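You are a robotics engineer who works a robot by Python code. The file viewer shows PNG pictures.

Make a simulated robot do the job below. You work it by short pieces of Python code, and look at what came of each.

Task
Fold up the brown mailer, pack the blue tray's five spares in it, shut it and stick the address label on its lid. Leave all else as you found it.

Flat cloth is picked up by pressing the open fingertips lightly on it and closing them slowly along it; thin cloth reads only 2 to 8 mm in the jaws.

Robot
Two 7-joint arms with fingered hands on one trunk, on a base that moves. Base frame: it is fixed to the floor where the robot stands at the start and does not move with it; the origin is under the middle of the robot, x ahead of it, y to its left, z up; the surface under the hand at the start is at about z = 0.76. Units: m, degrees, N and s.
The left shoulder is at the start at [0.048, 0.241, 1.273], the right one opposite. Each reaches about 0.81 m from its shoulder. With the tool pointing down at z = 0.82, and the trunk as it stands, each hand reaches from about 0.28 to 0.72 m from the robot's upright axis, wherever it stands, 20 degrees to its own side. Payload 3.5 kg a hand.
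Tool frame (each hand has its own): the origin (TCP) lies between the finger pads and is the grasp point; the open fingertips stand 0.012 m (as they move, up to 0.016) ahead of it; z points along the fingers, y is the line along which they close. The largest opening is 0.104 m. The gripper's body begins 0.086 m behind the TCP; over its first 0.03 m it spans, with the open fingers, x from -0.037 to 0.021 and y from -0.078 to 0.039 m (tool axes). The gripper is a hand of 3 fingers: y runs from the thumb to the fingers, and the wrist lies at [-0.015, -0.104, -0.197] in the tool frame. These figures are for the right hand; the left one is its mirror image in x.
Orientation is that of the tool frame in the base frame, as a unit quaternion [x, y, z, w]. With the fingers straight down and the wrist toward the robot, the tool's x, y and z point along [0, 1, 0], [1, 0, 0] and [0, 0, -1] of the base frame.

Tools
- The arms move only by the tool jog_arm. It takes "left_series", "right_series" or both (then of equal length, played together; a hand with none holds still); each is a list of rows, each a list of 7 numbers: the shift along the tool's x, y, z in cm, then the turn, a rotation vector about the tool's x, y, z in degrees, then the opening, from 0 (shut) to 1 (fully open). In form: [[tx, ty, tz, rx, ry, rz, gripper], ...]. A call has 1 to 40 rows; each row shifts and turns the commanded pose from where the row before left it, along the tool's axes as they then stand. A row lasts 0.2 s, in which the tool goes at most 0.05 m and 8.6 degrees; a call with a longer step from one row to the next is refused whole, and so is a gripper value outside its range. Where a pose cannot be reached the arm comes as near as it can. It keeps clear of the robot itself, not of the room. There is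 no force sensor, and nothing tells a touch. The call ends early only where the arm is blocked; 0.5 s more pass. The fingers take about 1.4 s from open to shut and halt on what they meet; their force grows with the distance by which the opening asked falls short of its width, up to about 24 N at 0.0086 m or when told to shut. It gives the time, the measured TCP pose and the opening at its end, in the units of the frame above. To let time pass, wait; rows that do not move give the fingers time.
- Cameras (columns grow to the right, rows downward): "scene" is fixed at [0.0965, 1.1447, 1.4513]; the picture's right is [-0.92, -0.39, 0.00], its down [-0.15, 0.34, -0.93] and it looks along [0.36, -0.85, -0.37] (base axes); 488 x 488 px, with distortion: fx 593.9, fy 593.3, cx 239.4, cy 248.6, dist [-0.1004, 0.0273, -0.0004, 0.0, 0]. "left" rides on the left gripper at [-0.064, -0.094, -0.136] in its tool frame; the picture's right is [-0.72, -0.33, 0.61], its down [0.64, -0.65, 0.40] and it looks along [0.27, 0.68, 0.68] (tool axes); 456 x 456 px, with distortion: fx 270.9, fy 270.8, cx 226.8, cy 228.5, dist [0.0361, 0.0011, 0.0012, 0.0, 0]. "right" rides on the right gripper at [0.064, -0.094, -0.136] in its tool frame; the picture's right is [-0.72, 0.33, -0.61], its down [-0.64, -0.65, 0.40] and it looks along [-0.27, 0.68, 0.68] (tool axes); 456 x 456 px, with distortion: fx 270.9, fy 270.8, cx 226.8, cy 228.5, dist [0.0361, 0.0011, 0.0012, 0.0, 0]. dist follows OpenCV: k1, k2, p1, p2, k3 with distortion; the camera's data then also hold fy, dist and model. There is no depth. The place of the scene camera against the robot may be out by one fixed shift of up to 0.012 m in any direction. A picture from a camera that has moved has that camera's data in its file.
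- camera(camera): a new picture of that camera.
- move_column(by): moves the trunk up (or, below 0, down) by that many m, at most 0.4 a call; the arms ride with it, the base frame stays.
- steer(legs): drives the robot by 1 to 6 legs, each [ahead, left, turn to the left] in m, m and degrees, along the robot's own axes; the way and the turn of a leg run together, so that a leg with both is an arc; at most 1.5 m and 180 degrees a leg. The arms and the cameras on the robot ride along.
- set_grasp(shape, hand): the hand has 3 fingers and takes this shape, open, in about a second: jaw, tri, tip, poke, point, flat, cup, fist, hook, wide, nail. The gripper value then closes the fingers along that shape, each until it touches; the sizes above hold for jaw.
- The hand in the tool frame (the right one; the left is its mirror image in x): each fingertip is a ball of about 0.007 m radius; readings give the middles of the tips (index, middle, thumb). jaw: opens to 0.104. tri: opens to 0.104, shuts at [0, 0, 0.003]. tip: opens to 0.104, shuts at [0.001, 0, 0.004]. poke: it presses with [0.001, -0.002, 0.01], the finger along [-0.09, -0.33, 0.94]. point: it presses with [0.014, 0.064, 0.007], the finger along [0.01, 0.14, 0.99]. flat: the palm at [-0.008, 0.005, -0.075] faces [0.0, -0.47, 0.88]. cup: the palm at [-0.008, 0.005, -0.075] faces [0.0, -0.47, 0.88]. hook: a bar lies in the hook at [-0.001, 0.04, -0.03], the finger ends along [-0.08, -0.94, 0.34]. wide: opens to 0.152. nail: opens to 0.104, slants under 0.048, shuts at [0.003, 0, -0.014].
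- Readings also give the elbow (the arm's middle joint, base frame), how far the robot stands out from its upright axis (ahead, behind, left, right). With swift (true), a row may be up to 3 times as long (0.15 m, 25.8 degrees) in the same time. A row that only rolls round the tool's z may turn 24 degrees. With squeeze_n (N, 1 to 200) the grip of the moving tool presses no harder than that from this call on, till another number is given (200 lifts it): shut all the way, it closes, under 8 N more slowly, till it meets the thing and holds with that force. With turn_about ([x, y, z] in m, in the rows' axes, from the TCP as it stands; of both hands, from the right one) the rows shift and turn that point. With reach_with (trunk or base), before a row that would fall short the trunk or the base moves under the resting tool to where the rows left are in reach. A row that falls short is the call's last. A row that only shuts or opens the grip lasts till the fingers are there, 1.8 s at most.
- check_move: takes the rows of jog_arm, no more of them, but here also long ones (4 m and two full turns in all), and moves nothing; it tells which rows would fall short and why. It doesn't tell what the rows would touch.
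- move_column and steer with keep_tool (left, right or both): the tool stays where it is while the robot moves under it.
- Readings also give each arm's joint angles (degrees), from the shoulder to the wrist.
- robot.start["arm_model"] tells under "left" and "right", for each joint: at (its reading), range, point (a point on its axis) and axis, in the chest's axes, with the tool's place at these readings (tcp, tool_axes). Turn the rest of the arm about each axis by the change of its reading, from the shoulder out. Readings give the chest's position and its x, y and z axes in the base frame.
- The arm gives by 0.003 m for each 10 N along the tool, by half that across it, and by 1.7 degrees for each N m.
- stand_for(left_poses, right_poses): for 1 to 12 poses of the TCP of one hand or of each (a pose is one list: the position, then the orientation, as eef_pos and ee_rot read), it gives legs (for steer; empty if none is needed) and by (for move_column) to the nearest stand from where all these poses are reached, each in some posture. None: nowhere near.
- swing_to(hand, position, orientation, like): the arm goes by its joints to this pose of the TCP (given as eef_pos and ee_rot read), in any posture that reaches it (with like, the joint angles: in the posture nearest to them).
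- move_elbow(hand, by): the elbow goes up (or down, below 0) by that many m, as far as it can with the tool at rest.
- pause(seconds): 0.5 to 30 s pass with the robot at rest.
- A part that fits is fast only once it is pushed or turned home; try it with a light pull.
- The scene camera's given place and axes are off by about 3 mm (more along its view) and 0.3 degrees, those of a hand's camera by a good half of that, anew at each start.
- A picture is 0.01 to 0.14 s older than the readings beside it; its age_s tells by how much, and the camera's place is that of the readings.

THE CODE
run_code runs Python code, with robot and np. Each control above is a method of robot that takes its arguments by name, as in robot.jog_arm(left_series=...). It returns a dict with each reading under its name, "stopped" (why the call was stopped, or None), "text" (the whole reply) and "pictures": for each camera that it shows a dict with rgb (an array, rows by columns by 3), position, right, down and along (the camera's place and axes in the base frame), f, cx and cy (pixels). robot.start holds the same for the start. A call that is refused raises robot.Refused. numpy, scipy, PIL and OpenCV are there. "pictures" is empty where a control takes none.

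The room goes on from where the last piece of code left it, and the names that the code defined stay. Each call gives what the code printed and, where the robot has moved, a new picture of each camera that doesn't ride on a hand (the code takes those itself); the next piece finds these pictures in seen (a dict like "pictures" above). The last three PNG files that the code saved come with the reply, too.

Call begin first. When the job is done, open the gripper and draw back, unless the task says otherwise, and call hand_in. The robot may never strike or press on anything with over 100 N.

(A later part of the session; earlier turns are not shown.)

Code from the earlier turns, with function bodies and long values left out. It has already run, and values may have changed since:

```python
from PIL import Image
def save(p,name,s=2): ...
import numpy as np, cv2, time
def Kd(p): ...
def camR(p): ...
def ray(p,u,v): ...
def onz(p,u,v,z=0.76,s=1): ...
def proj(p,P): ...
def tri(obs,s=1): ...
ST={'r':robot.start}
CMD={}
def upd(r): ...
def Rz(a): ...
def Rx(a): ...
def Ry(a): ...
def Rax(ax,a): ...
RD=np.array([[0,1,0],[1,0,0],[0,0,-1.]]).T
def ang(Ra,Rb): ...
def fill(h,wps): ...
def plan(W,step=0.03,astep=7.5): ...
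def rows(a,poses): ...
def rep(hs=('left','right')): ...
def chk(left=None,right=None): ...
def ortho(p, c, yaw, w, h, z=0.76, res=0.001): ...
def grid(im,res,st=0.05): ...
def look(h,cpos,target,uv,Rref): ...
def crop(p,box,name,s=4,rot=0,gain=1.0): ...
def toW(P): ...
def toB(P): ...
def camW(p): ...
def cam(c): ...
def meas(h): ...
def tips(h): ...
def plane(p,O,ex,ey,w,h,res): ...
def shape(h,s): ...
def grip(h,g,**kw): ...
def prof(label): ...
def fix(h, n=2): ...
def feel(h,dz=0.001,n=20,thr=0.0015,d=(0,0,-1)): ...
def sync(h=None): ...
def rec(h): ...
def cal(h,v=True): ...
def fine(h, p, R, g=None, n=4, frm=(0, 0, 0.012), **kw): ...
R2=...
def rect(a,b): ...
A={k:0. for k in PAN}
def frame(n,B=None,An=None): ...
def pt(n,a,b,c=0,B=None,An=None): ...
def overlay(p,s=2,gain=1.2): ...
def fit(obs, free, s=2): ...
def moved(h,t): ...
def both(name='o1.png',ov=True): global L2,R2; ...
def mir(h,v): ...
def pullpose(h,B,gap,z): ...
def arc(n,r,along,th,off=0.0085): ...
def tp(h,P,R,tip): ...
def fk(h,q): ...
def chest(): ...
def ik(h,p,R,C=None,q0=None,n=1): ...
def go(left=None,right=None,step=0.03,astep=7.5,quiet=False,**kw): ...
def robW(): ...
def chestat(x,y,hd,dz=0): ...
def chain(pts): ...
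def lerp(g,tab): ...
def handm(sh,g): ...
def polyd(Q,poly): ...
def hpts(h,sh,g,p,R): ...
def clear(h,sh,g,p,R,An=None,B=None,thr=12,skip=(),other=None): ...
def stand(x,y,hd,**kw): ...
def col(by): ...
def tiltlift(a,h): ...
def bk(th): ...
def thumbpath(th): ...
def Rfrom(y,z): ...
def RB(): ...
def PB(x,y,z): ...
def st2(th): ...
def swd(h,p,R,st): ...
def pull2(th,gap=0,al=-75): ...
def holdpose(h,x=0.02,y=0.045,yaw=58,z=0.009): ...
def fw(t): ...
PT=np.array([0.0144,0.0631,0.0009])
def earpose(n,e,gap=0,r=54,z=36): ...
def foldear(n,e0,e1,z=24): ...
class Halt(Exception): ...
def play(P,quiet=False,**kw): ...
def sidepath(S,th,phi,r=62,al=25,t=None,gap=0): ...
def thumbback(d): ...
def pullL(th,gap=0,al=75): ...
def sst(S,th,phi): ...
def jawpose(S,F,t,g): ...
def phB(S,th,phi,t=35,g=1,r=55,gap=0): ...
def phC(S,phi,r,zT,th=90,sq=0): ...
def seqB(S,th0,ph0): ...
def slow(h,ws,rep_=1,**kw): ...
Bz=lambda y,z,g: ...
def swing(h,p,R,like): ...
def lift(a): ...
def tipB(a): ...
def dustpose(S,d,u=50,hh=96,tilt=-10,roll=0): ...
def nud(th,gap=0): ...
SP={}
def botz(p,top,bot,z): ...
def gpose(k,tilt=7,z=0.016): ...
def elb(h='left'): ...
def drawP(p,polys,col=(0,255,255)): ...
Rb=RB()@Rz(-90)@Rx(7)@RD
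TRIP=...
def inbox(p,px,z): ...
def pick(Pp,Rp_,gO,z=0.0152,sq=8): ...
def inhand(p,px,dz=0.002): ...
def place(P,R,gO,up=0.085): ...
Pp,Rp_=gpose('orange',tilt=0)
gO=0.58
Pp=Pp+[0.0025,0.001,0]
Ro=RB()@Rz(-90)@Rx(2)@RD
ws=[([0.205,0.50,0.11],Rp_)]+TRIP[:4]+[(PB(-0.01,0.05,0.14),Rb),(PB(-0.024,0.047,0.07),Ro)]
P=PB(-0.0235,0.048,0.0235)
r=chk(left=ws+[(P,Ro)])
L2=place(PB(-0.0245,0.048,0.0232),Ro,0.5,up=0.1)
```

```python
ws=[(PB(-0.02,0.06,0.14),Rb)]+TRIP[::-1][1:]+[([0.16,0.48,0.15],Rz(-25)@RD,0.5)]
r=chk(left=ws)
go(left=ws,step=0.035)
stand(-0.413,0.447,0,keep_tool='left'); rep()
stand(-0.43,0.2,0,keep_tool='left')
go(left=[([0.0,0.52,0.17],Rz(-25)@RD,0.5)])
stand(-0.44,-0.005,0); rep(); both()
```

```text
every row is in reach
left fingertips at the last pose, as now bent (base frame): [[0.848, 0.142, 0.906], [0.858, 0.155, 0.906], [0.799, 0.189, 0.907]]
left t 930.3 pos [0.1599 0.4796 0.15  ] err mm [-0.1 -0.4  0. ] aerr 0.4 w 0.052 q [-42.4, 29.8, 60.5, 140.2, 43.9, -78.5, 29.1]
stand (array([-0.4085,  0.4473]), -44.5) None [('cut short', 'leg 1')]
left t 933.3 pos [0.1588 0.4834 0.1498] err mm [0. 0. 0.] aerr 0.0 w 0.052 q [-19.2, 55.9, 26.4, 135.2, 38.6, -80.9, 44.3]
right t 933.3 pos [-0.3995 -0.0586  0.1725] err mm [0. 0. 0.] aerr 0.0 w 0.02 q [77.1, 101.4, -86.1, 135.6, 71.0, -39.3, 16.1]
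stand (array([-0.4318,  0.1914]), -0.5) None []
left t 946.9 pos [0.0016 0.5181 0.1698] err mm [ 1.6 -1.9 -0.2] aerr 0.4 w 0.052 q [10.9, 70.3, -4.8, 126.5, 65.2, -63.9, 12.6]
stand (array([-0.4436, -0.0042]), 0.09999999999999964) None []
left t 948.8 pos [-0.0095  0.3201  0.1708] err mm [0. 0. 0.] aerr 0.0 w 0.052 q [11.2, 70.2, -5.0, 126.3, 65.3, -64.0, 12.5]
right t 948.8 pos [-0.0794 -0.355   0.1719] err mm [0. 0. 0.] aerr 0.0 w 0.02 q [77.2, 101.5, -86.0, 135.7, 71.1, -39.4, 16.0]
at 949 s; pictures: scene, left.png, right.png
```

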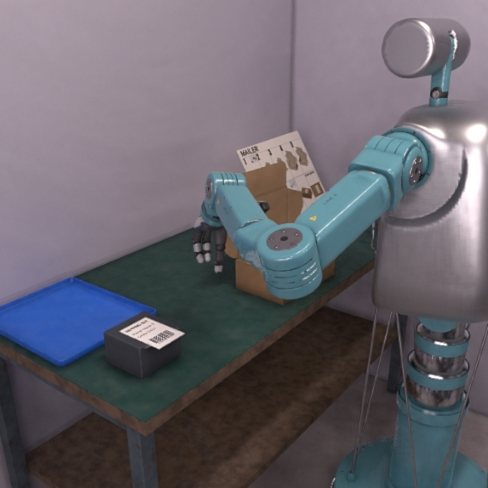

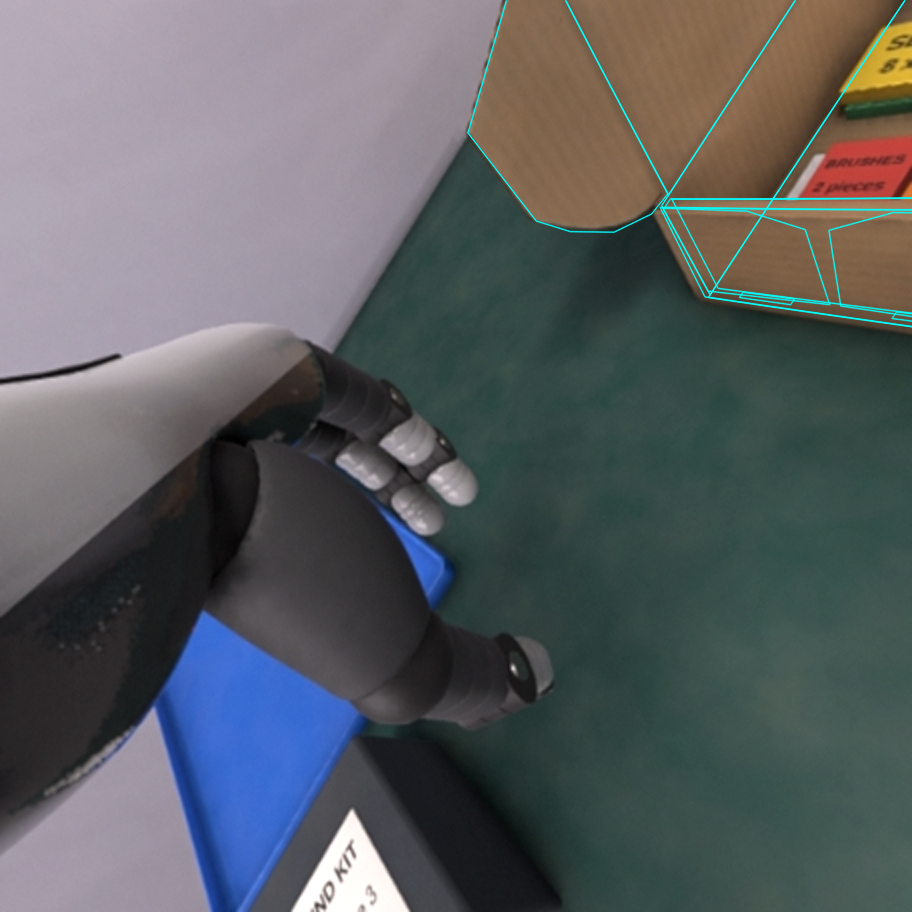

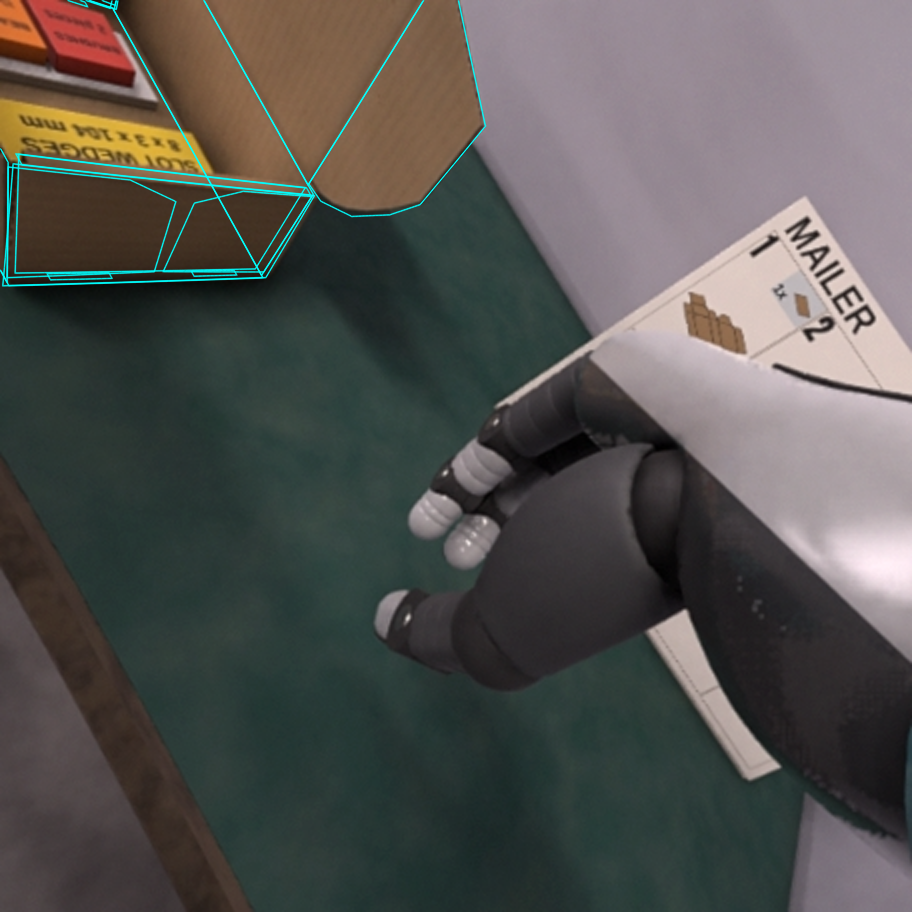

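```python
st=(*robW()[0],robW()[1])
RpR=RB()@Rfrom((1,0,0),(0,0.77,-0.64))
RbL=RB()@Rfrom((0.9,0.43,0),(0.43,-0.9,-0.12))
def pullT(t,gap=0,R=None):
    An=dict(A,tuck=t); s=np.interp(t,[0,112],[62,54])
    return tp('right',pt('tuck',s,-78,-(8.5+gap),An=An),RpR if R is None else R,PT),An
def brace(gap=0): return tp('left',pt('lid',122,103,8.5+gap),RbL,PT)
print('brace',np.round(brace()[0],3),swd('left',*brace(),st),clear('left','point',1,*brace(),thr=20))
for t in (0,20,45,70,90,112):
    w,An=pullT(t); print(t,np.round(w[0],3),round(swd('right',*w,st),3),clear('right','point',1,*w,An=An,thr=20,other=('point',1,*brace())),'|',clear('left','point',1,*brace(),An=An,thr=12))
for h,w,q0 in (('right',pullT(0)[0],[60,60,-60,110,60,-40,0]),('right',pullT(112)[0],[60,60,-60,110,60,-40,0]),('left',brace(),[20,50,-10,110,60,-50,0])):
    q,e,pts=ik(h,*w,q0=q0); print(h,np.round(q),round(e,1),np.round(pts[3],3))
```

```text
brace [0.019 0.07  0.191] 0.3175751955071 index/lid:0 index/dustL:3 index/tuck:18
0 [ 0.028 -0.097  0.281] 0.29 index/tuck:-9 thumb/tuck:14 | index/lid:0 index/dustL:3
20 [ 0.006 -0.096  0.28 ] 0.269 index/tuck:-6 thumb/tuck:11 | index/lid:0 index/dustL:3
45 [-0.017 -0.095  0.269] 0.248 index/tuck:-1 thumb/tuck:11 | index/lid:0 index/dustL:3
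70 [-0.033 -0.094  0.25 ] 0.236 index/tuck:0 thumb/tuck:15 middle/tuck:19 | index/lid:0 index/dustL:3
90 [-0.039 -0.094  0.231] 0.237 index/tuck:0 | index/lid:0 index/dustL:3
112 [-0.038 -0.094  0.21 ] 0.246 index/tuck:0 | thumb/tuck:-7 index/lid:0 index/dustL:3 index/tuck:9
right [ 47.  51. -38. 132.  52. -59.  84.] 0.0 [-0.227 -0.468  0.286]
right [ 22.  52. -32. 142.  36. -54.  85.] 0.0 [-0.301 -0.472  0.244]
left [ -8.  -4.  -3. 126.  47. -38.  38.] 0.0 [-0.425  0.218  0.133]
at 949 s; pictures: none, as the robot has not moved
```

```python
st=(-0.52,-0.005,0); C=chestat(*st)
RpR=RB()@Rfrom((1,0.3,0),(-0.22,0.72,-0.66))
RbL=RB()@Rfrom((0.88,0.47,0),(0.47,-0.88,0.0))
def brace(gap=0): return tp('left',pt('lid',118,108,8.5+gap),RbL,PT)
print('brace',np.round(brace()[0],3),swd('left',*brace(),st),clear('left','point',1,*brace(),thr=20))
for t in (0,20,45,70,90,112):
    w,An=pullT(t); print(t,np.round(w[0],3),round(swd('right',*w,st),3),clear('right','point',1,*w,An=An,thr=20,other=('point',1,*brace())),'|',clear('left','point',1,*brace(),An=An,thr=12))
for h,w,q0 in (('right',pullT(0)[0],[60,60,-60,110,60,-40,0]),('right',pullT(112)[0],[60,60,-60,110,60,-40,0]),('left',brace(),[20,50,-10,110,60,-50,0])):
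    q,e,pts=ik(h,*w,C=C,q0=q0); print(h,np.round(q),round(e,1),np.round(pts[3],3))
```

```text
brace [0.021 0.07  0.187] 0.38880483742674465 index/dustL:0 index/lid:0
0 [ 0.032 -0.115  0.282] 0.423 index/tuck:-5 thumb/tuck:10 middle/tuck:19 | index/dustL:0 index/lid:0
20 [ 0.011 -0.114  0.281] 0.402 index/tuck:-1 thumb/tuck:9 middle/tuck:20 | index/dustL:0 index/lid:0
45 [-0.012 -0.113  0.27 ] 0.38 index/tuck:0 thumb/tuck:11 middle/tuck:19 | index/dustL:0 index/lid:0
70 [-0.029 -0.112  0.25 ] 0.366 index/tuck:0 thumb/tuck:15 middle/tuck:19 | index/dustL:0 index/lid:0
90 [-0.034 -0.112  0.232] 0.364 index/tuck:0 thumb/tuck:20 | index/dustL:0 index/lid:0
112 [-0.033 -0.112  0.211] 0.37 index/tuck:0 | index/dustL:0 index/lid:0 thumb/tuck:0
right [ 67.  47. -52.  98.  91. -51.  40.] 0.0 [-0.251 -0.451  0.331]
right [ 54.  55. -55. 113.  82. -39.  45.] 0.0 [-0.301 -0.48   0.31 ]
left [  5.  -3.  -4. 108.  58. -29.  32.] 0.0 [-0.434  0.22   0.128]
at 949 s; pictures: none, as the robot has not moved
```

```python
RpR=RB()@Rfrom((1,0.45,0),(-0.36,0.68,-0.64))
for t in (0,20,112):
    w,An=pullT(t); print(t,clear('right','point',1,*w,An=An,thr=20))
stand(-0.52,-0.005,0)
shape('right','point'); shape('left','point'); sync()
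w0=pullT(0,gap=14)[0]
wr=[(np.array([-0.03,-0.30,0.27]),RpR),(w0[0]+[0,-0.12,0.03],RpR),(w0[0]+[0,-0.04,0.03],RpR),w0]
wl=[(brace(60)[0]+[0,0.14,0],RbL),(brace(40)[0]+[0,0.04,0],RbL),brace(15)]
for w in wr: print('R',np.round(w[0],3),clear('right','point',1,*w,thr=25))
for w in wl: print('L',np.round(w[0],3),clear('left','point',1,*w,thr=25))
r=chk(right=wr+[pullT(t)[0] for t in (0,45,90,112)]); r=chk(left=wl+[brace()])
```

```text
0 index/tuck:-2 thumb/tuck:8 middle/tuck:18
20 index/tuck:0 thumb/tuck:9 middle/tuck:19
112 index/tuck:0
stand (array([-0.5201, -0.0001]), -0.40000000000000036) None []
R [-0.03 -0.3   0.27] 
R [ 0.051 -0.245  0.312] 
R [ 0.051 -0.165  0.312] 
R [ 0.051 -0.125  0.282] thumb/tuck:3 index/tuck:12 middle/tuck:17
L [-0.039  0.213  0.19 ] 
L [-0.019  0.112  0.189] 
L [0.006 0.071 0.188] index/dustL:15 index/lid:15
every row is in reach
right fingertips at the last pose, as now bent (base frame): [[0.559, -0.353, 0.982], [0.5, -0.423, 1.002], [0.531, -0.376, 1.003]]
every row is in reach
left fingertips at the last pose, as now bent (base frame): [[0.654, -0.186, 0.96], [0.575, -0.147, 0.937], [0.621, -0.163, 0.966]]
at 953 s; pictures: scene
```

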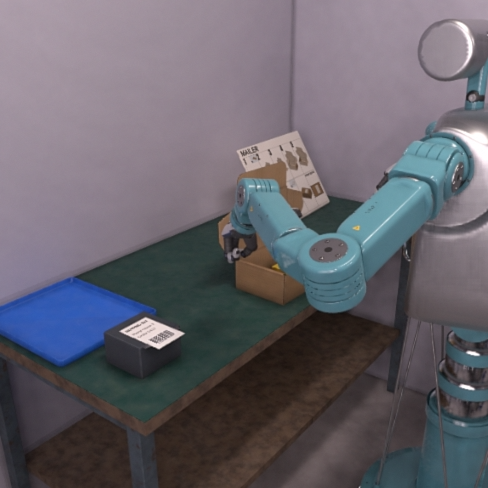

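```python
def pullT(t,gap=0,R=None):
    An=dict(A,tuck=t); s=np.interp(t,[0,112],[62,54])
    return tp('right',pt('tuck',s,-83,-(8.5+gap),An=An),RpR if R is None else R,PT),An
w0=pullT(0,gap=9)[0]; print(clear('right','point',1,*w0,thr=25))
wr=[(np.array([-0.03,-0.30,0.27]),RpR),(w0[0]+[0,-0.12,0.03],RpR),(w0[0]+[0,-0.04,0.03],RpR)]
go(right=wr); go(left=wl); rep(); both()
```

```text
index/tuck:7 thumb/tuck:8 middle/tuck:22
right t 956.7 pos [ 0.0462 -0.174   0.3123] err mm [ 0.4 -3.8 -0.3] aerr 0.1 w 0.0962 q [92.6, 52.0, -80.8, 80.0, 130.8, -54.4, 8.7]
left t 961.2 pos [0.0076 0.068  0.1875] err mm [ 1.8 -3.2 -0.2] aerr 0.2 w 0.0 q [4.0, 7.0, -12.3, 109.5, 49.7, -19.1, 47.9]
left t 961.2 pos [0.0076 0.068  0.1875] err mm [ 1.8 -3.2 -0.2] aerr 0.2 w 0.0 q [4.0, 7.0, -12.3, 109.5, 49.7, -19.1, 47.9]
right t 961.2 pos [ 0.0466 -0.1739  0.3125] err mm [ 0.7 -3.7 -0.1] aerr 0.1 w 0.0962 q [91.7, 51.6, -80.8, 79.4, 131.0, -54.1, 7.8]
at 961 s; pictures: scene, left.png, right.png
```

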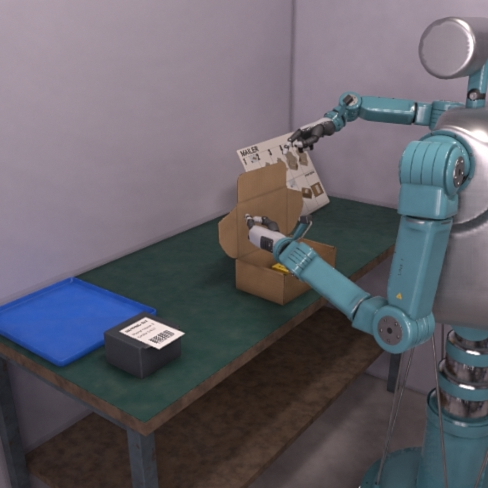

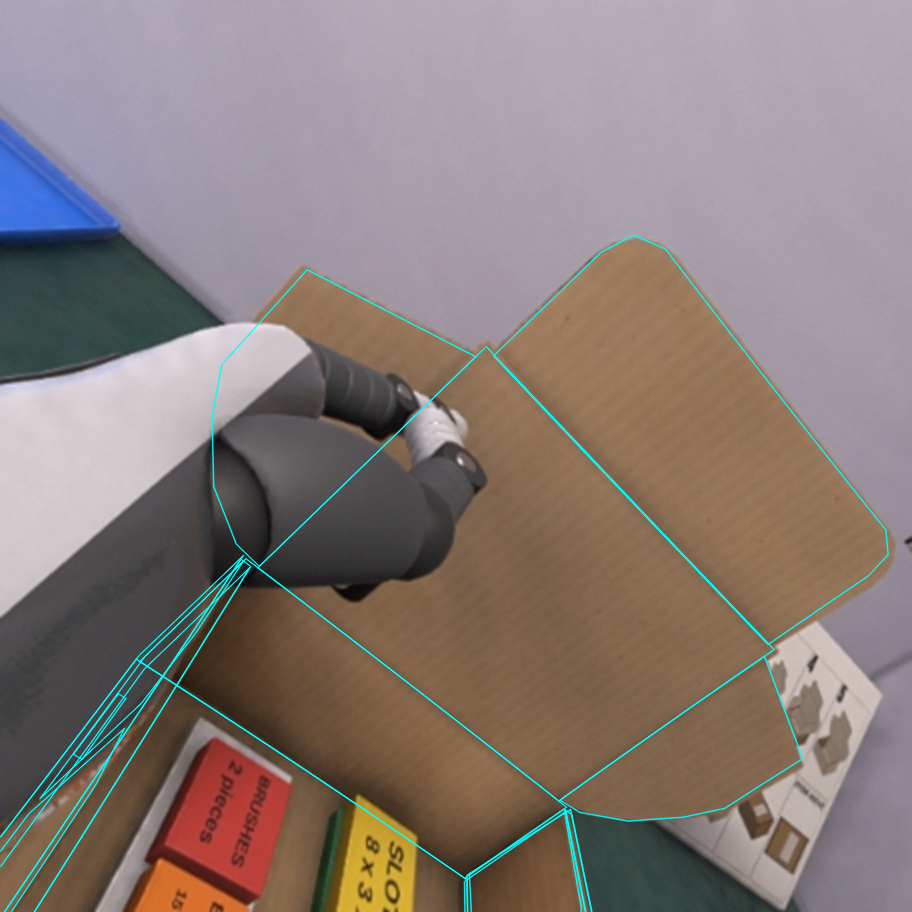

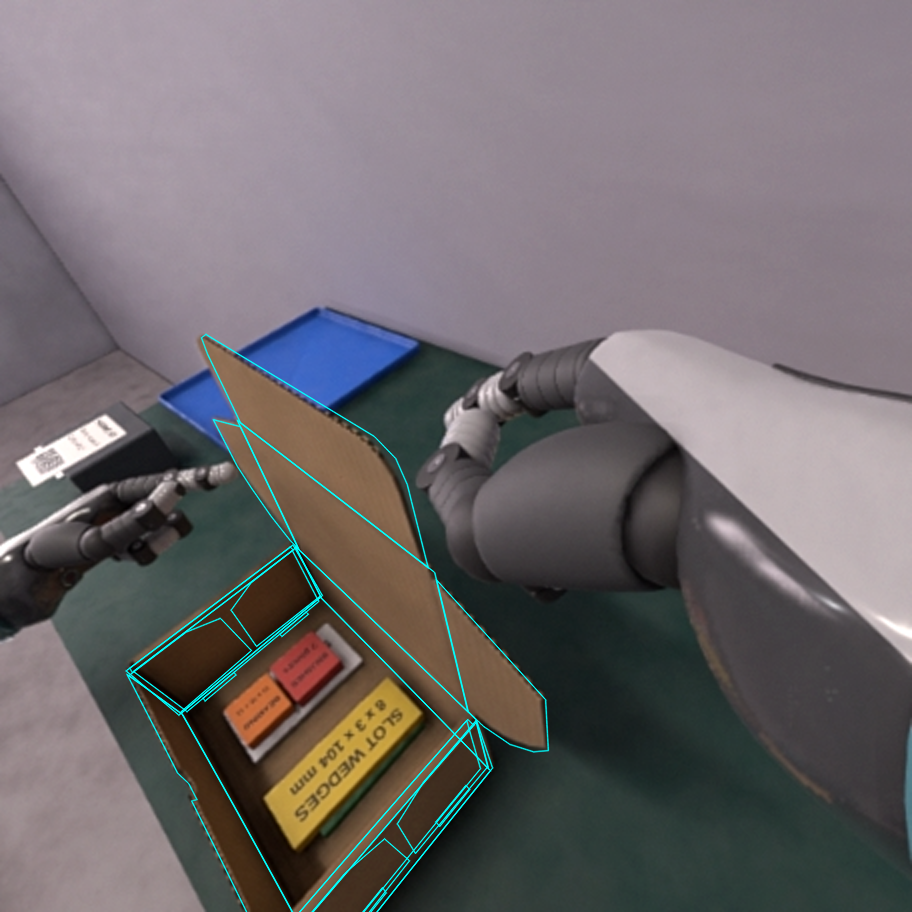

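```python
fine('right',*w0,n=3,frm=(0,-0.025,0.02))
fine('left',*brace(0.5),n=3,frm=(-0.012,0,0))
go(right=[pullT(t)[0] for t in (0,10,20,30,40,50)],step=0.006)
A['tuck']=50; rep(); both()
```

```text
cal right 3 [ 1.1 -2.5  0. ] 0.13
cal left 3 [ 1.4 -2.1  0. ] 0.23
right t 972.2 pos [-0.0115 -0.1279  0.2695] err mm [ 0.3 -0.6  1.6] aerr 0.6 w 0.0962 q [88.8, 57.2, -86.3, 100.1, 122.6, -38.3, 18.4]
left t 972.2 pos [0.02   0.0712 0.1866] err mm [-0.3  0.8 -0.3] aerr 0.1 w 0.096 q [6.3, 7.9, -12.4, 107.4, 51.3, -19.1, 48.1]
right t 972.2 pos [-0.0115 -0.1279  0.2695] err mm [ 0.3 -0.6  1.6] aerr 0.6 w 0.0962 q [88.8, 57.2, -86.3, 100.1, 122.6, -38.3, 18.4]
at 972 s; pictures: scene, left.png, right.png
```

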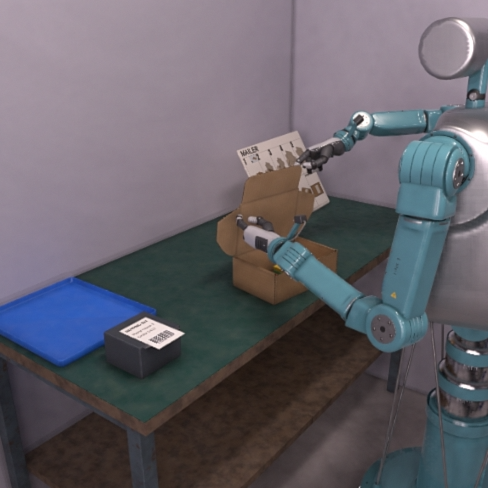

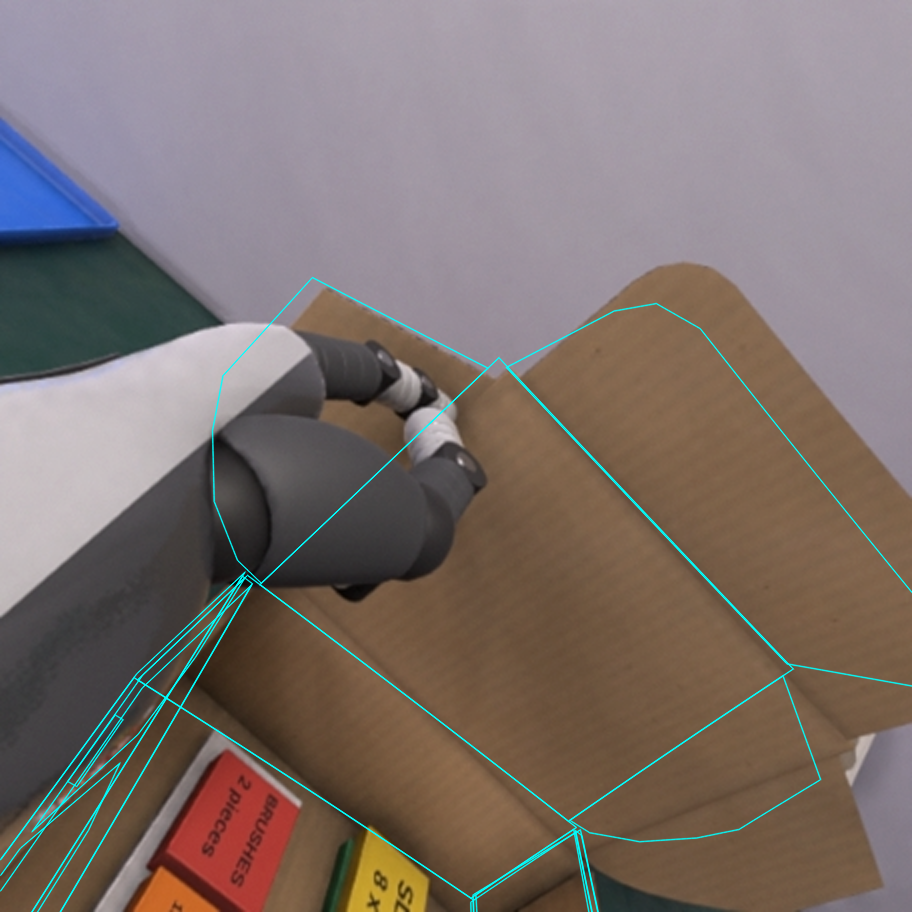

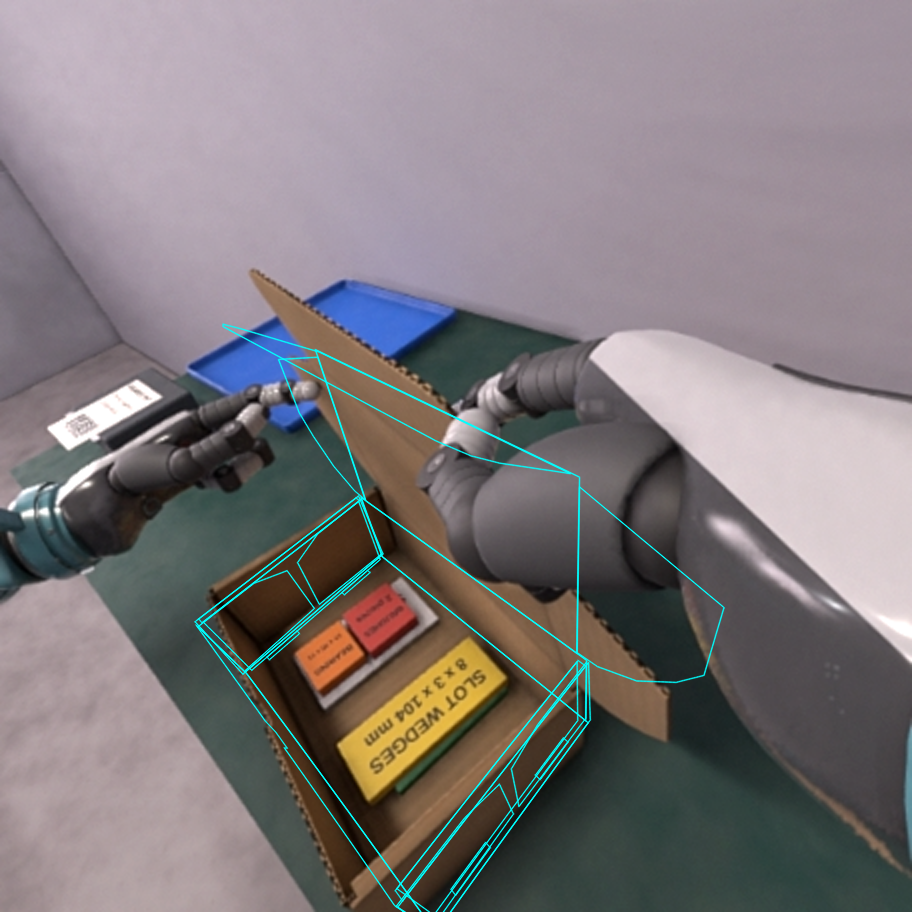

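```python
obs=[(R2,345,903,'front',81.5,117,0),(R2,210,597,'front',81.5,-117,0),(R2,378,492,'back',82,117,0),(R2,668,693,'dustR',71,118,0),(R2,667,740,'dustR',71,65,0),(R2,575,592,'lid',148,-110,0),(R2,255,271,'tuck',73,98,0),
(L2,497,379,'lid',148,110,0),(L2,855,740,'lid',148,-110,0),(L2,882,885,'dustR',71,118,0),(L2,325,288,'dustL',71,-118,0),(L2,600,873,'back',82,-117,0),(L2,712,268,'tuck',73,98,0)]
fit(obs,['x','y','yaw','back','lid','tuck','dustR','dustL'])
Image.fromarray(overlay(L2)).save('left.png');Image.fromarray(overlay(R2)).save('right.png')
print(ST['r']['left_fingertips'],ST['r']['right_fingertips'])
```

```text
{'x': -0.0036, 'y': -0.0058, 'yaw': -11.0975, 'back': 88.1921, 'lid': 7.4824, 'tuck': 7.1868, 'dustR': 1.7696, 'dustL': 4.963} res [  5.9   7.    0.9   2.2   3.4  -0.7  11.3  10.4   8.7  10.1 -40.7 -52.3
  -3.    1.1  16.8  -0.8  -0.5   7.1   7.4  -4.5   4.    9.   -6.9  -3.2
 -10.5  -3. ]
[[-0.0142, 0.0639, -0.0023], [0.0104, -0.007, -0.0568], [-0.0171, 0.0312, -0.0276]] [[0.0137, 0.0609, -0.0002], [-0.0103, -0.0067, -0.0573], [0.018, 0.0304, -0.0269]]
at 972 s; pictures: left.png, right.png
```

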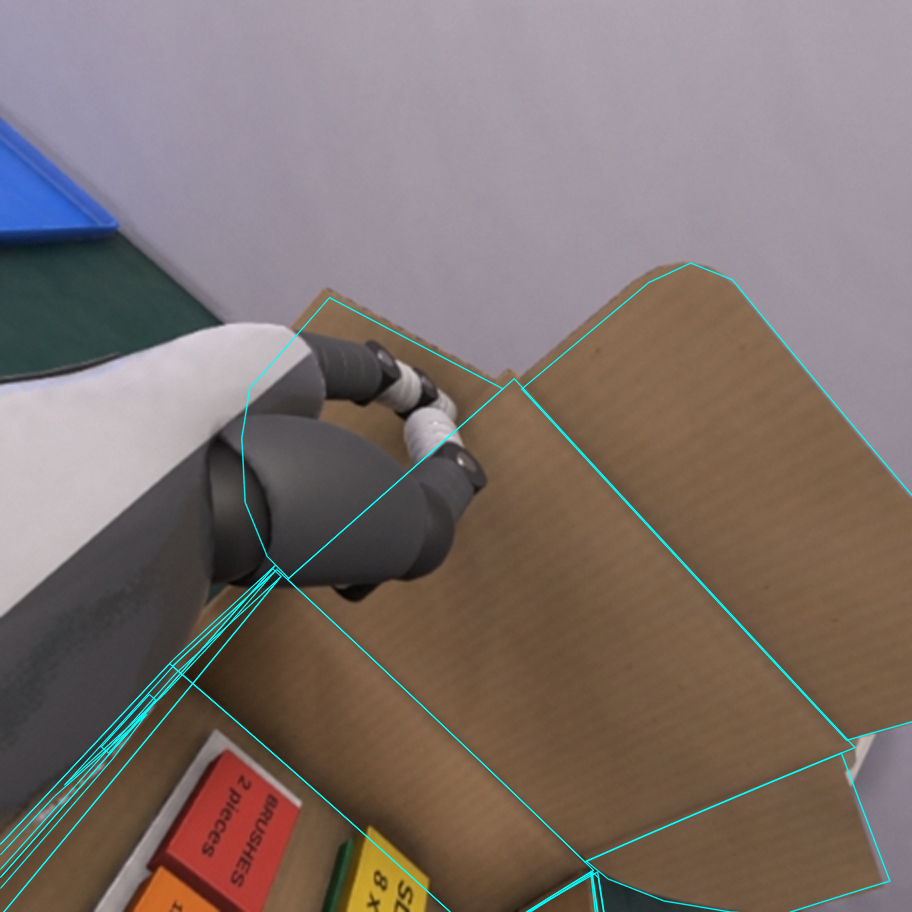

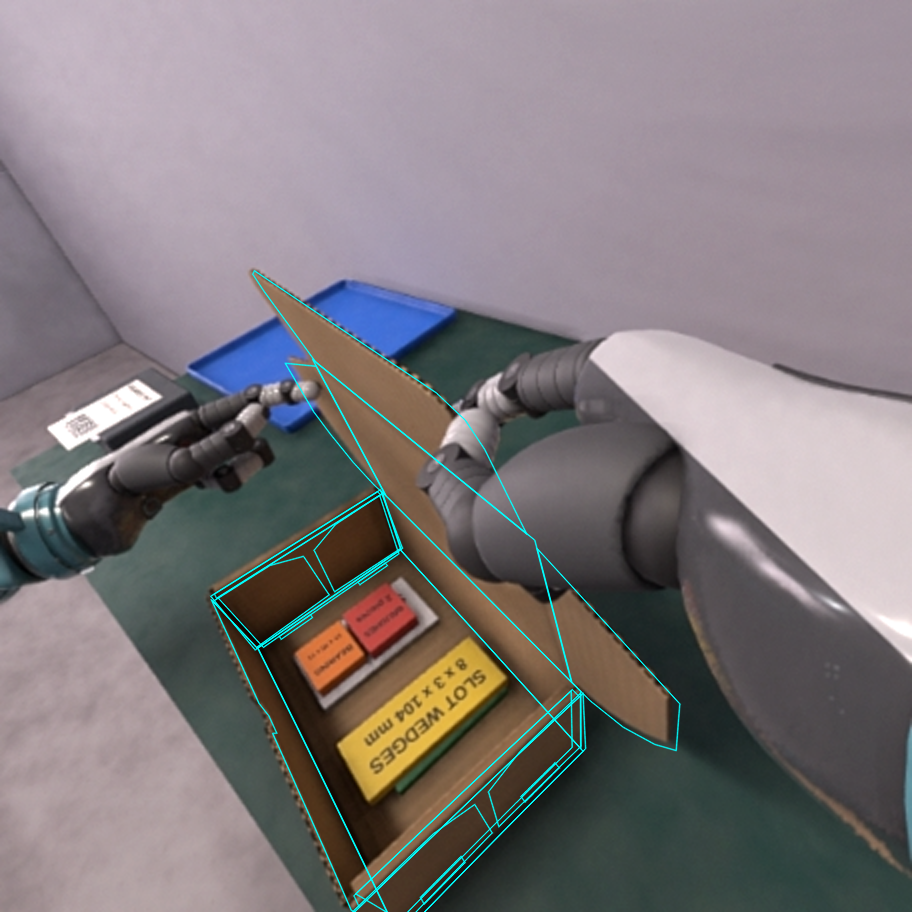

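```python
pR=CMD['right'][0].copy(); pL=CMD['left'][0].copy()
go(right=[(pR+[0.018,0,0.004],RpR),(pR+[0.035,-0.005,0.008],RpR),(pR+[0.035,-0.03,0.05],RpR)],left=[(pL+[-0.005,0,0],RbL),(pL+[-0.03,0,0],RbL),(pL+[-0.05,0,0],RbL)],step=0.008)
A.update(lid=3,tuck=2,dustL=1); both()
```

```text
left t 975.6 pos [-0.0306  0.0721  0.1876] err mm [-0.8  1.7  0.7] aerr 0.2 w 0.0 q [-3.3, 8.6, -12.2, 116.1, 49.9, -18.3, 47.8]
right t 975.6 pos [ 0.023  -0.1556  0.3186] err mm [-0.1  1.7  0.7] aerr 0.4 w 0.0962 q [92.6, 54.4, -82.2, 88.5, 128.0, -49.3, 14.2]
at 976 s; pictures: scene, left.png, right.png
```

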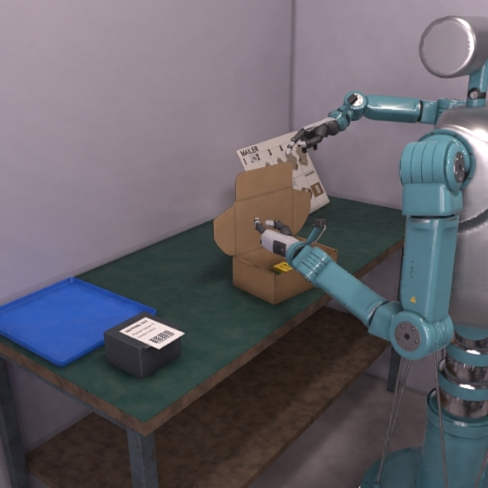

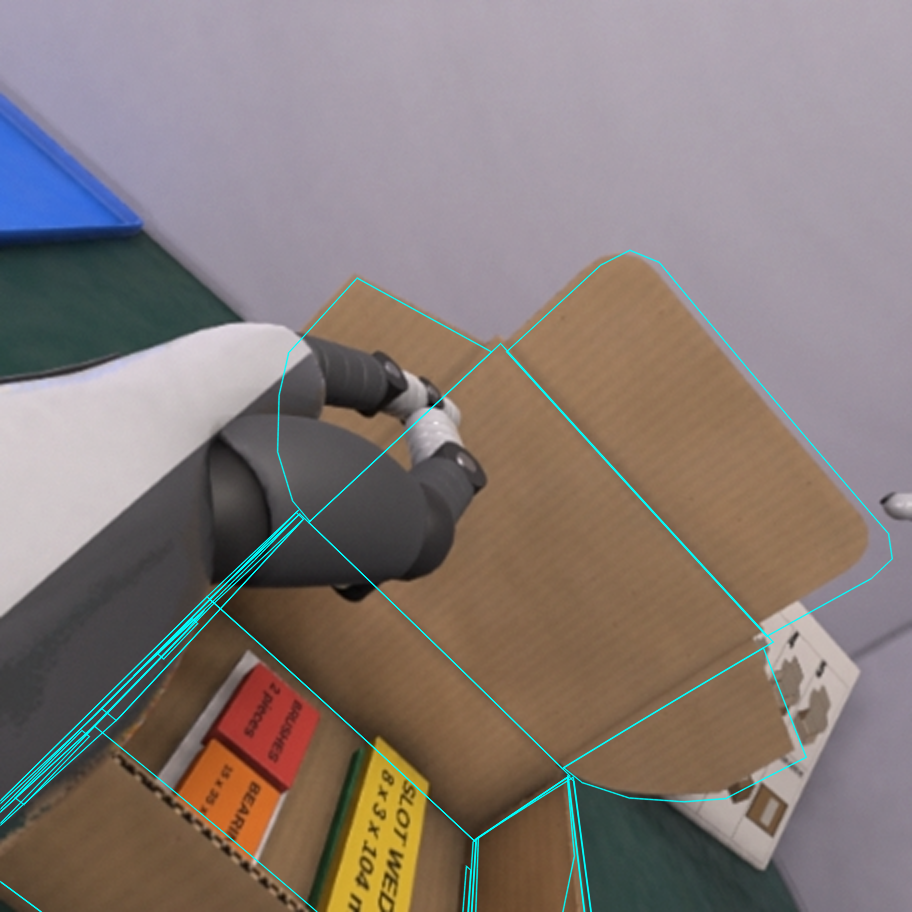

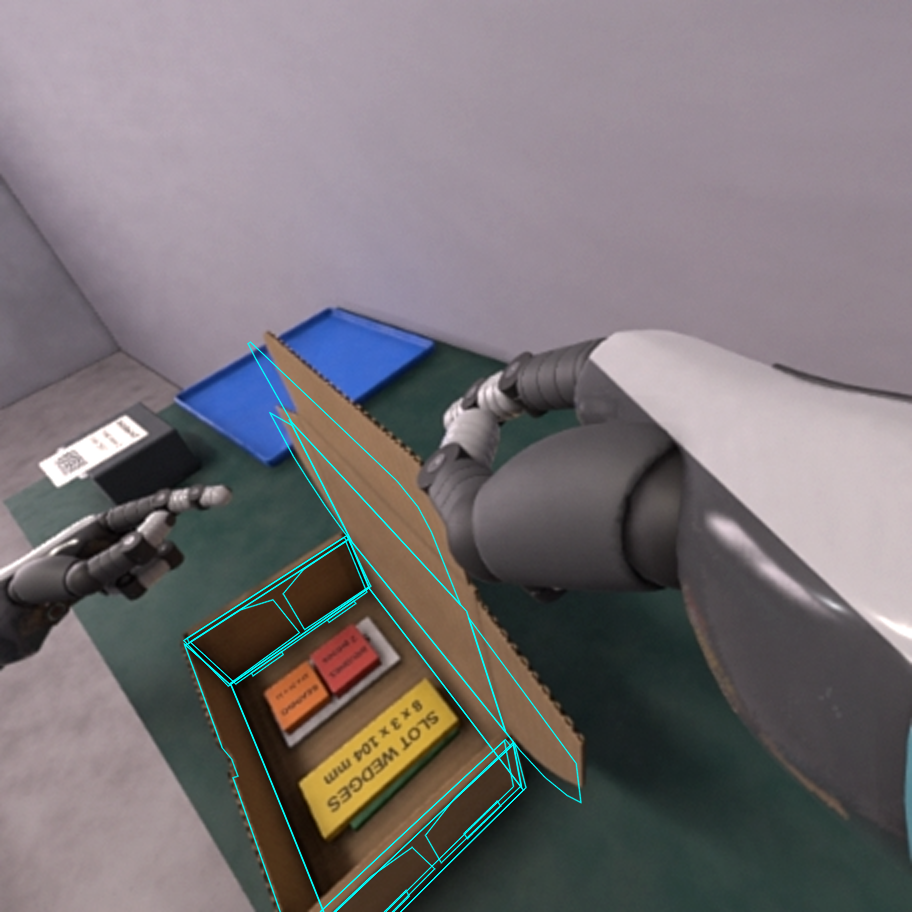

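```python
A.update(lid=0,tuck=0,dustL=0)
st=(*robW()[0],robW()[1])
RpR=RB()@Rfrom((1,0.4,-0.1),(-0.3,0.5,-0.81))
RbL=RB()@Rfrom((0.74,0.67,0),(0.66,-0.73,0.17))
LID=6
def pullT(t,gap=0,lid=None):
    An=dict(A,tuck=t,lid=np.interp(t,[0,15],[0,LID]) if lid is None else lid); s=np.interp(t,[0,112],[65,55])
    return tp('right',pt('tuck',s,-8,-(8.5+gap),An=An),RpR,PT),An
def brace(gap=0): return tp('left',pt('lid',112,-2,8.5+gap,An=dict(A,lid=LID)),RbL,PT)
print('brace',np.round(brace()[0],3),swd('left',*brace(),st),clear('left','point',1,*brace(),An=dict(A,lid=LID),thr=30))
print(clear('right','point',1,*pullT(0,8)[0],thr=20))
for t in (0,20,45,70,90,100,112):
    w,An=pullT(t); print(t,np.round(w[0],3),round(swd('right',*w,st),3),clear('right','point',1,*w,An=An,thr=20,other=('point',1,*brace())),'|',clear('left','point',1,*brace(),An=An,thr=15))
w0=pullT(0,gap=8)[0]
wr=[(w0[0]+[0,-0.09,0.055],RpR),(w0[0]+[0,-0.01,0.04],RpR)]
wl=[(brace(45)[0]+[0,0.03,0],RbL),brace(15)]
r=chk(right=wr+[w0]+[pullT(t)[0] for t in (0,45,90,112)]); r=chk(left=wl+[brace()])
```

```text
brace [ 0.003 -0.053  0.18 ] 0.4398754092700951 index/lid:0 index/tuck:28
middle/tuck:-5 index/tuck:5 thumb/tuck:7
0 [ 0.026 -0.056  0.294] 0.418 index/tuck:-3 middle/tuck:2 thumb/tuck:11 | index/lid:12
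20 [-0.017 -0.048  0.29 ] 0.376 index/tuck:0 middle/tuck:0 thumb/tuck:11 | index/lid:0
45 [-0.039 -0.043  0.276] 0.354 index/tuck:0 middle/tuck:2 thumb/tuck:13 | index/lid:0
70 [-0.052 -0.041  0.253] 0.342 index/tuck:0 middle/tuck:9 thumb/tuck:19 | index/lid:0
90 [-0.055 -0.04   0.234] 0.341 index/tuck:0 middle/tuck:16 index/o-thumb:28 | index/lid:0
100 [-0.054 -0.04   0.224] 0.343 index/tuck:0 index/o-thumb:18 middle/tuck:19 | index/lid:0 thumb/tuck:15
112 [-0.051 -0.041  0.213] 0.348 index/tuck:0 index/o-thumb:6 index/o-index:21 | thumb/tuck:-1 index/lid:0 index/tuck:8
every row is in reach
right fingertips at the last pose, as now bent (base frame): [[0.559, -0.277, 0.975], [0.491, -0.326, 1.015], [0.53, -0.288, 1.002]]
left hand would fall short: row 2 (row 2: the arm would meet the robot's body; short by 0.035 m and 0.0 degrees; another posture of the arm reaches the last pose; with reach_with the robot looks for a place from which the rows are in reach)
left fingertips at the last pose, as now bent (base frame): [[0.604, -0.29, 0.954], [0.522, -0.26, 0.921], [0.565, -0.273, 0.952]]
at 976 s; pictures: scene
```

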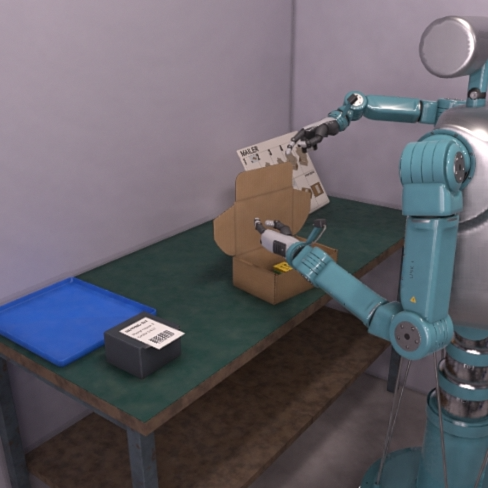

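```python
MID=np.array([-0.011,0.059,0.004])
RpR=RB()@Rz(12)@Rx(35)@Ry(-5)@RD
RbL=RB()@Rfrom((0.87,0.5,0.1),(0.5,-0.86,0.1))
def pullT(t,gap=0,lid=None):
    An=dict(A,tuck=t,lid=np.interp(t,[0,15],[0,LID]) if lid is None else lid); s=np.interp(t,[0,112],[61,54])
    return tp('right',pt('tuck',s,-8,-(8.5+gap),An=An),RpR,MID),An
def brace(gap=0): return tp('left',pt('lid',112,5,8.5+gap,An=dict(A,lid=LID)),RbL,PT)
print('brace',np.round(brace()[0],3),swd('left',*brace(),st),clear('left','point',1,*brace(),An=dict(A,lid=LID),thr=30))
print(clear('right','jaw',1,*pullT(0,10)[0],thr=20))
for t in (0,20,45,70,90,100,112):
    w,An=pullT(t); print(t,np.round(w[0],3),round(swd('right',*w,st),3),clear('right','jaw',1,*w,An=An,thr=20,other=('point',1,*brace())),'|',clear('left','point',1,*brace(),An=An,thr=15))
w0=pullT(0,gap=10)[0]
wr=[(w0[0]+[0,-0.09,0.055],RpR),(w0[0]+[0,-0.01,0.04],RpR)]
wl=[(brace(35)[0]+[0,0.04,0],RbL),brace(15)]
r=chk(right=wr+[w0]+[pullT(t)[0] for t in (0,45,90,112)]); r=chk(left=wl+[brace()])
```

```text
brace [-0.    -0.034  0.174] 0.4373206231105427 index/lid:0 index/tuck:28
index/tuck:4 middle/tuck:10
0 [ 0.027 -0.023  0.296] 0.371 index/tuck:-6 middle/tuck:0 | index/lid:12
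20 [-0.015 -0.015  0.293] 0.333 middle/tuck:0 index/tuck:1 | index/lid:0
45 [-0.036 -0.01   0.28 ] 0.315 middle/tuck:0 index/tuck:5 | index/lid:0
70 [-0.05  -0.008  0.259] 0.305 middle/tuck:0 index/tuck:9 | index/lid:0
90 [-0.053 -0.007  0.24 ] 0.304 middle/tuck:0 index/tuck:10 | index/lid:0
100 [-0.053 -0.007  0.23 ] 0.306 middle/tuck:0 index/tuck:10 middle/o-thumb:22 | index/lid:0
112 [-0.05  -0.008  0.219] 0.311 middle/tuck:0 index/tuck:10 middle/o-thumb:12 index/o-thumb:19 | index/lid:0 thumb/tuck:2 index/tuck:8 palm/tuck:10
every row is in reach
right fingertips at the last pose, as now bent (base frame): [[0.568, -0.259, 0.992], [0.485, -0.29, 1.02], [0.533, -0.262, 1.014]]
every row is in reach
left fingertips at the last pose, as now bent (base frame): [[0.607, -0.283, 0.954], [0.535, -0.236, 0.918], [0.573, -0.259, 0.951]]
at 976 s; pictures: scene
```

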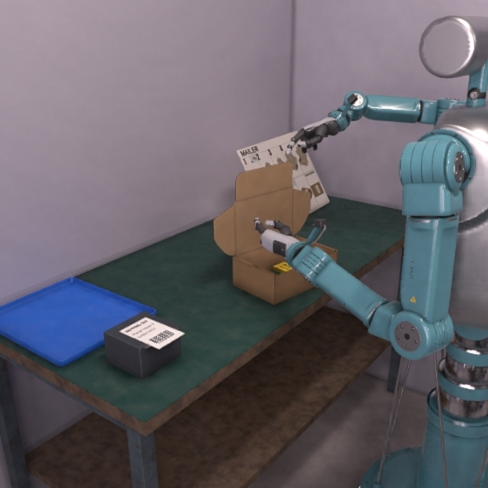

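```python
w0=pullT(0,gap=14)[0]
wr=[(w0[0]+[0,-0.09,0.055],RpR),(w0[0]+[0,-0.01,0.04],RpR)]
go(right=[(CMD['right'][0]+[0,-0.01,0.03],CMD['right'][1])]); shape('right','jaw')
go(right=wr,left=wl)
fine('right',*w0,n=2,frm=(0,0,0.025))
fine('left',*brace(0.5),n=2,frm=(-0.01,0,0))
go(right=[pullT(t)[0] for t in (0,8,15,25,35,45)],step=0.006)
A.update(tuck=45,lid=LID); rep(); both()
```

```text
right t 976.5 pos [ 0.024  -0.1674  0.3489] err mm [ 0.9 -0.   1. ] aerr 0.4 w 0.0962 q [95.3, 55.1, -80.3, 87.3, 128.6, -53.6, 15.8]
left t 979.7 pos [-0.0145 -0.0297  0.1732] err mm [0.2 1.3 0.8] aerr 0.2 w 0.0 q [13.4, 13.7, -38.2, 97.6, 62.4, 7.0, 40.3]
right t 979.7 pos [ 0.0416 -0.0371  0.3381] err mm [ 0.9 -1.6  2.1] aerr 0.3 w 0.0957 q [111.7, 37.9, -97.5, 108.6, 62.0, -48.5, 98.4]
cal right 5 [-0.1  0.4 -0.4] 0.13
cal left 5 [-0.8  0.2 -0.2] 0.02
right t 990.5 pos [-0.0357 -0.0098  0.2835] err mm [0.5 0.6 3.6] aerr 0.4 w 0.095 q [105.0, 37.5, -99.2, 126.0, 41.9, -57.9, 119.1]
left t 990.5 pos [-0.0032 -0.0326  0.1741] err mm [-2.7  1.1  0.6] aerr 0.2 w 0.0961 q [15.3, 12.4, -38.1, 95.0, 60.4, 6.9, 42.6]
right t 990.5 pos [-0.0357 -0.0098  0.2835] err mm [0.5 0.6 3.6] aerr 0.4 w 0.095 q [105.0, 37.5, -99.2, 126.0, 41.9, -57.9, 119.1]
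at 991 s; pictures: scene, left.png, right.png
```

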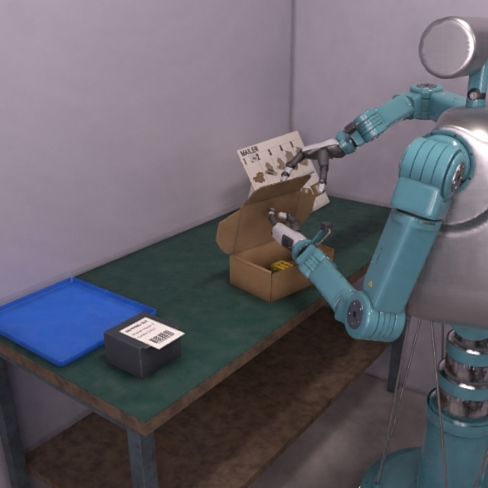

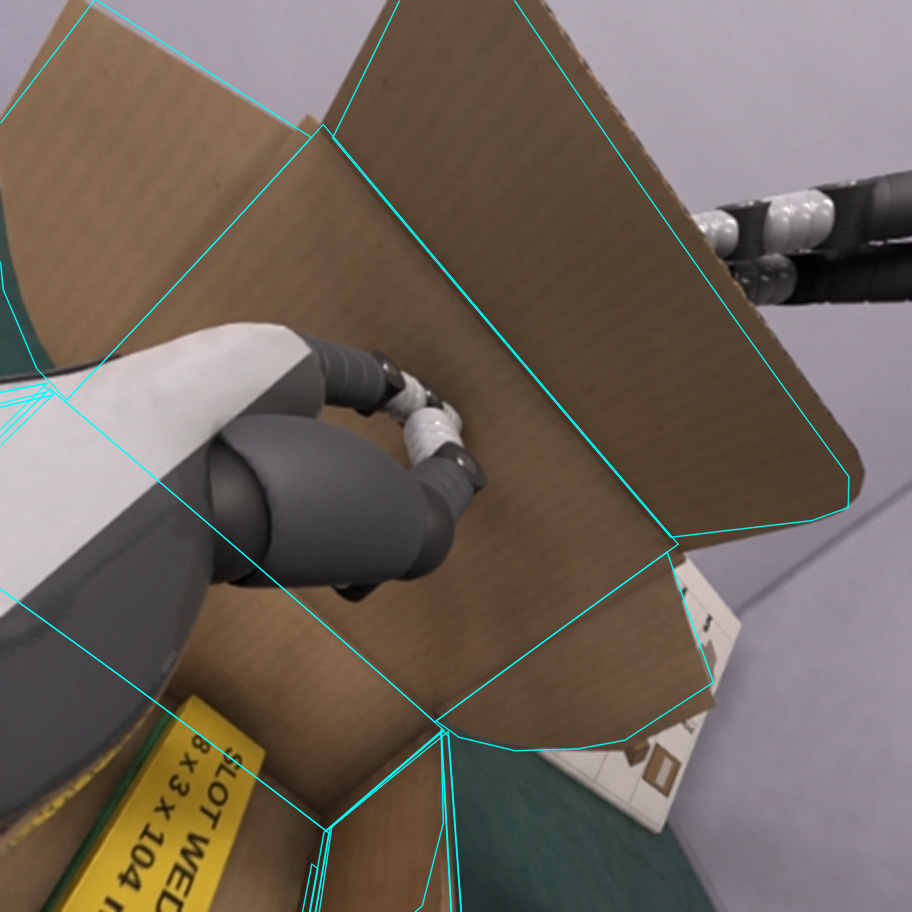

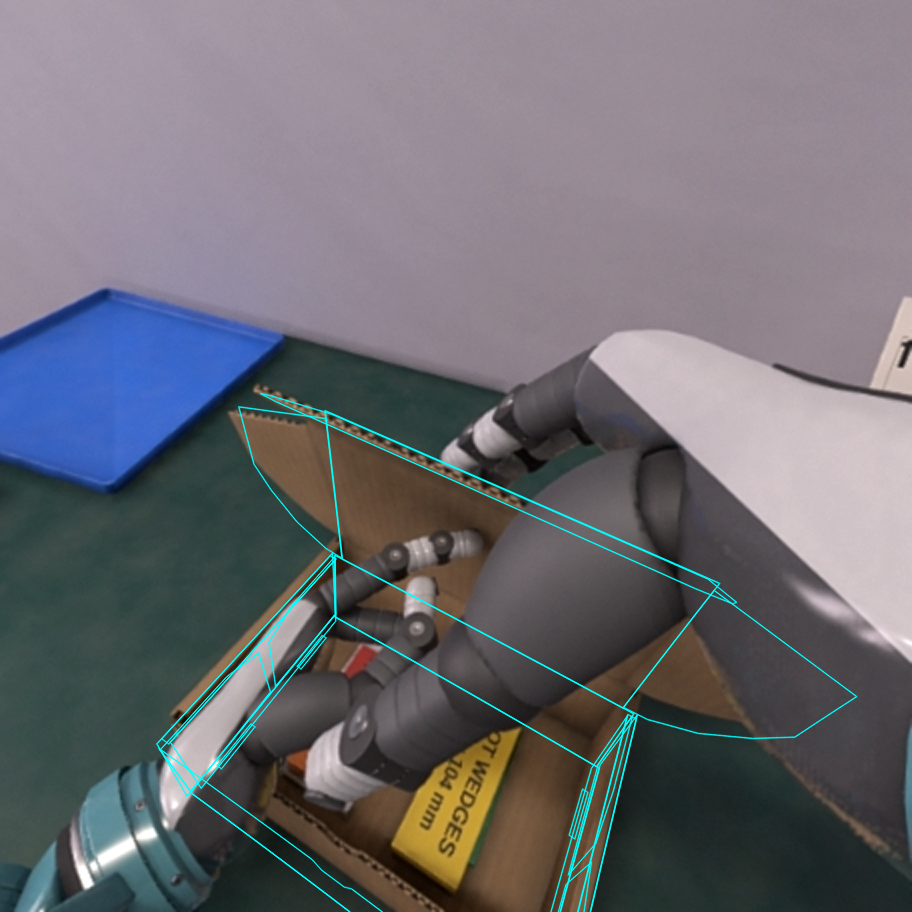

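```python
obs=[(R2,175,712,'outL',83,78,-1),(R2,335,543,'back',82,117,0),(R2,258,388,'tuck',73,98,0),(R2,232,411,'dustL',71,-118,0),
(L2,307,115,'lid',148,110,0),(L2,685,552,'lid',148,-110,0),(L2,716,707,'dustR',71,118,0),(L2,443,724,'back',82,-117,0),(L2,863,470,'tuck',75,-95,0),(L2,78,-3,'dustL',71,-118,0),(L2,322,826,'base',74,-112,1)]
fit(obs,['x','y','yaw','back','lid','tuck','pitch','z'])
Image.fromarray(overlay(L2)).save('left.png');Image.fromarray(overlay(R2)).save('right.png')
o,Rq=frame('tuck'); print((tips('right')-o)@Rq*1000); o,Rq=frame('lid'); print((tips('left')-o)@Rq*1000)
```

```text
{'x': 0.0031, 'y': -0.0038, 'yaw': -12.3724, 'back': 91.6756, 'lid': 12.0379, 'tuck': 28.8597, 'pitch': 3.3928, 'z': 0.0039} res [-7.9 -2.4  4.5  4.7 -0.  -7.8  1.8  0.2  0.1  4.3 -3.4  5.7  0.8 -8.2
 -4.   1.   5.5  7.   0.2 -1.2 -5.4 -5.9]
[[ 71.3504   1.642   -9.2452]
 [ 59.0586 -11.61   -10.9526]
 [133.4097 -23.4907  81.2205]]
[[115.5875   2.0056   8.2765]
 [ 94.7021  14.5296  96.4388]
 [120.257   11.0253  47.4205]]
at 991 s; pictures: left.png, right.png
```

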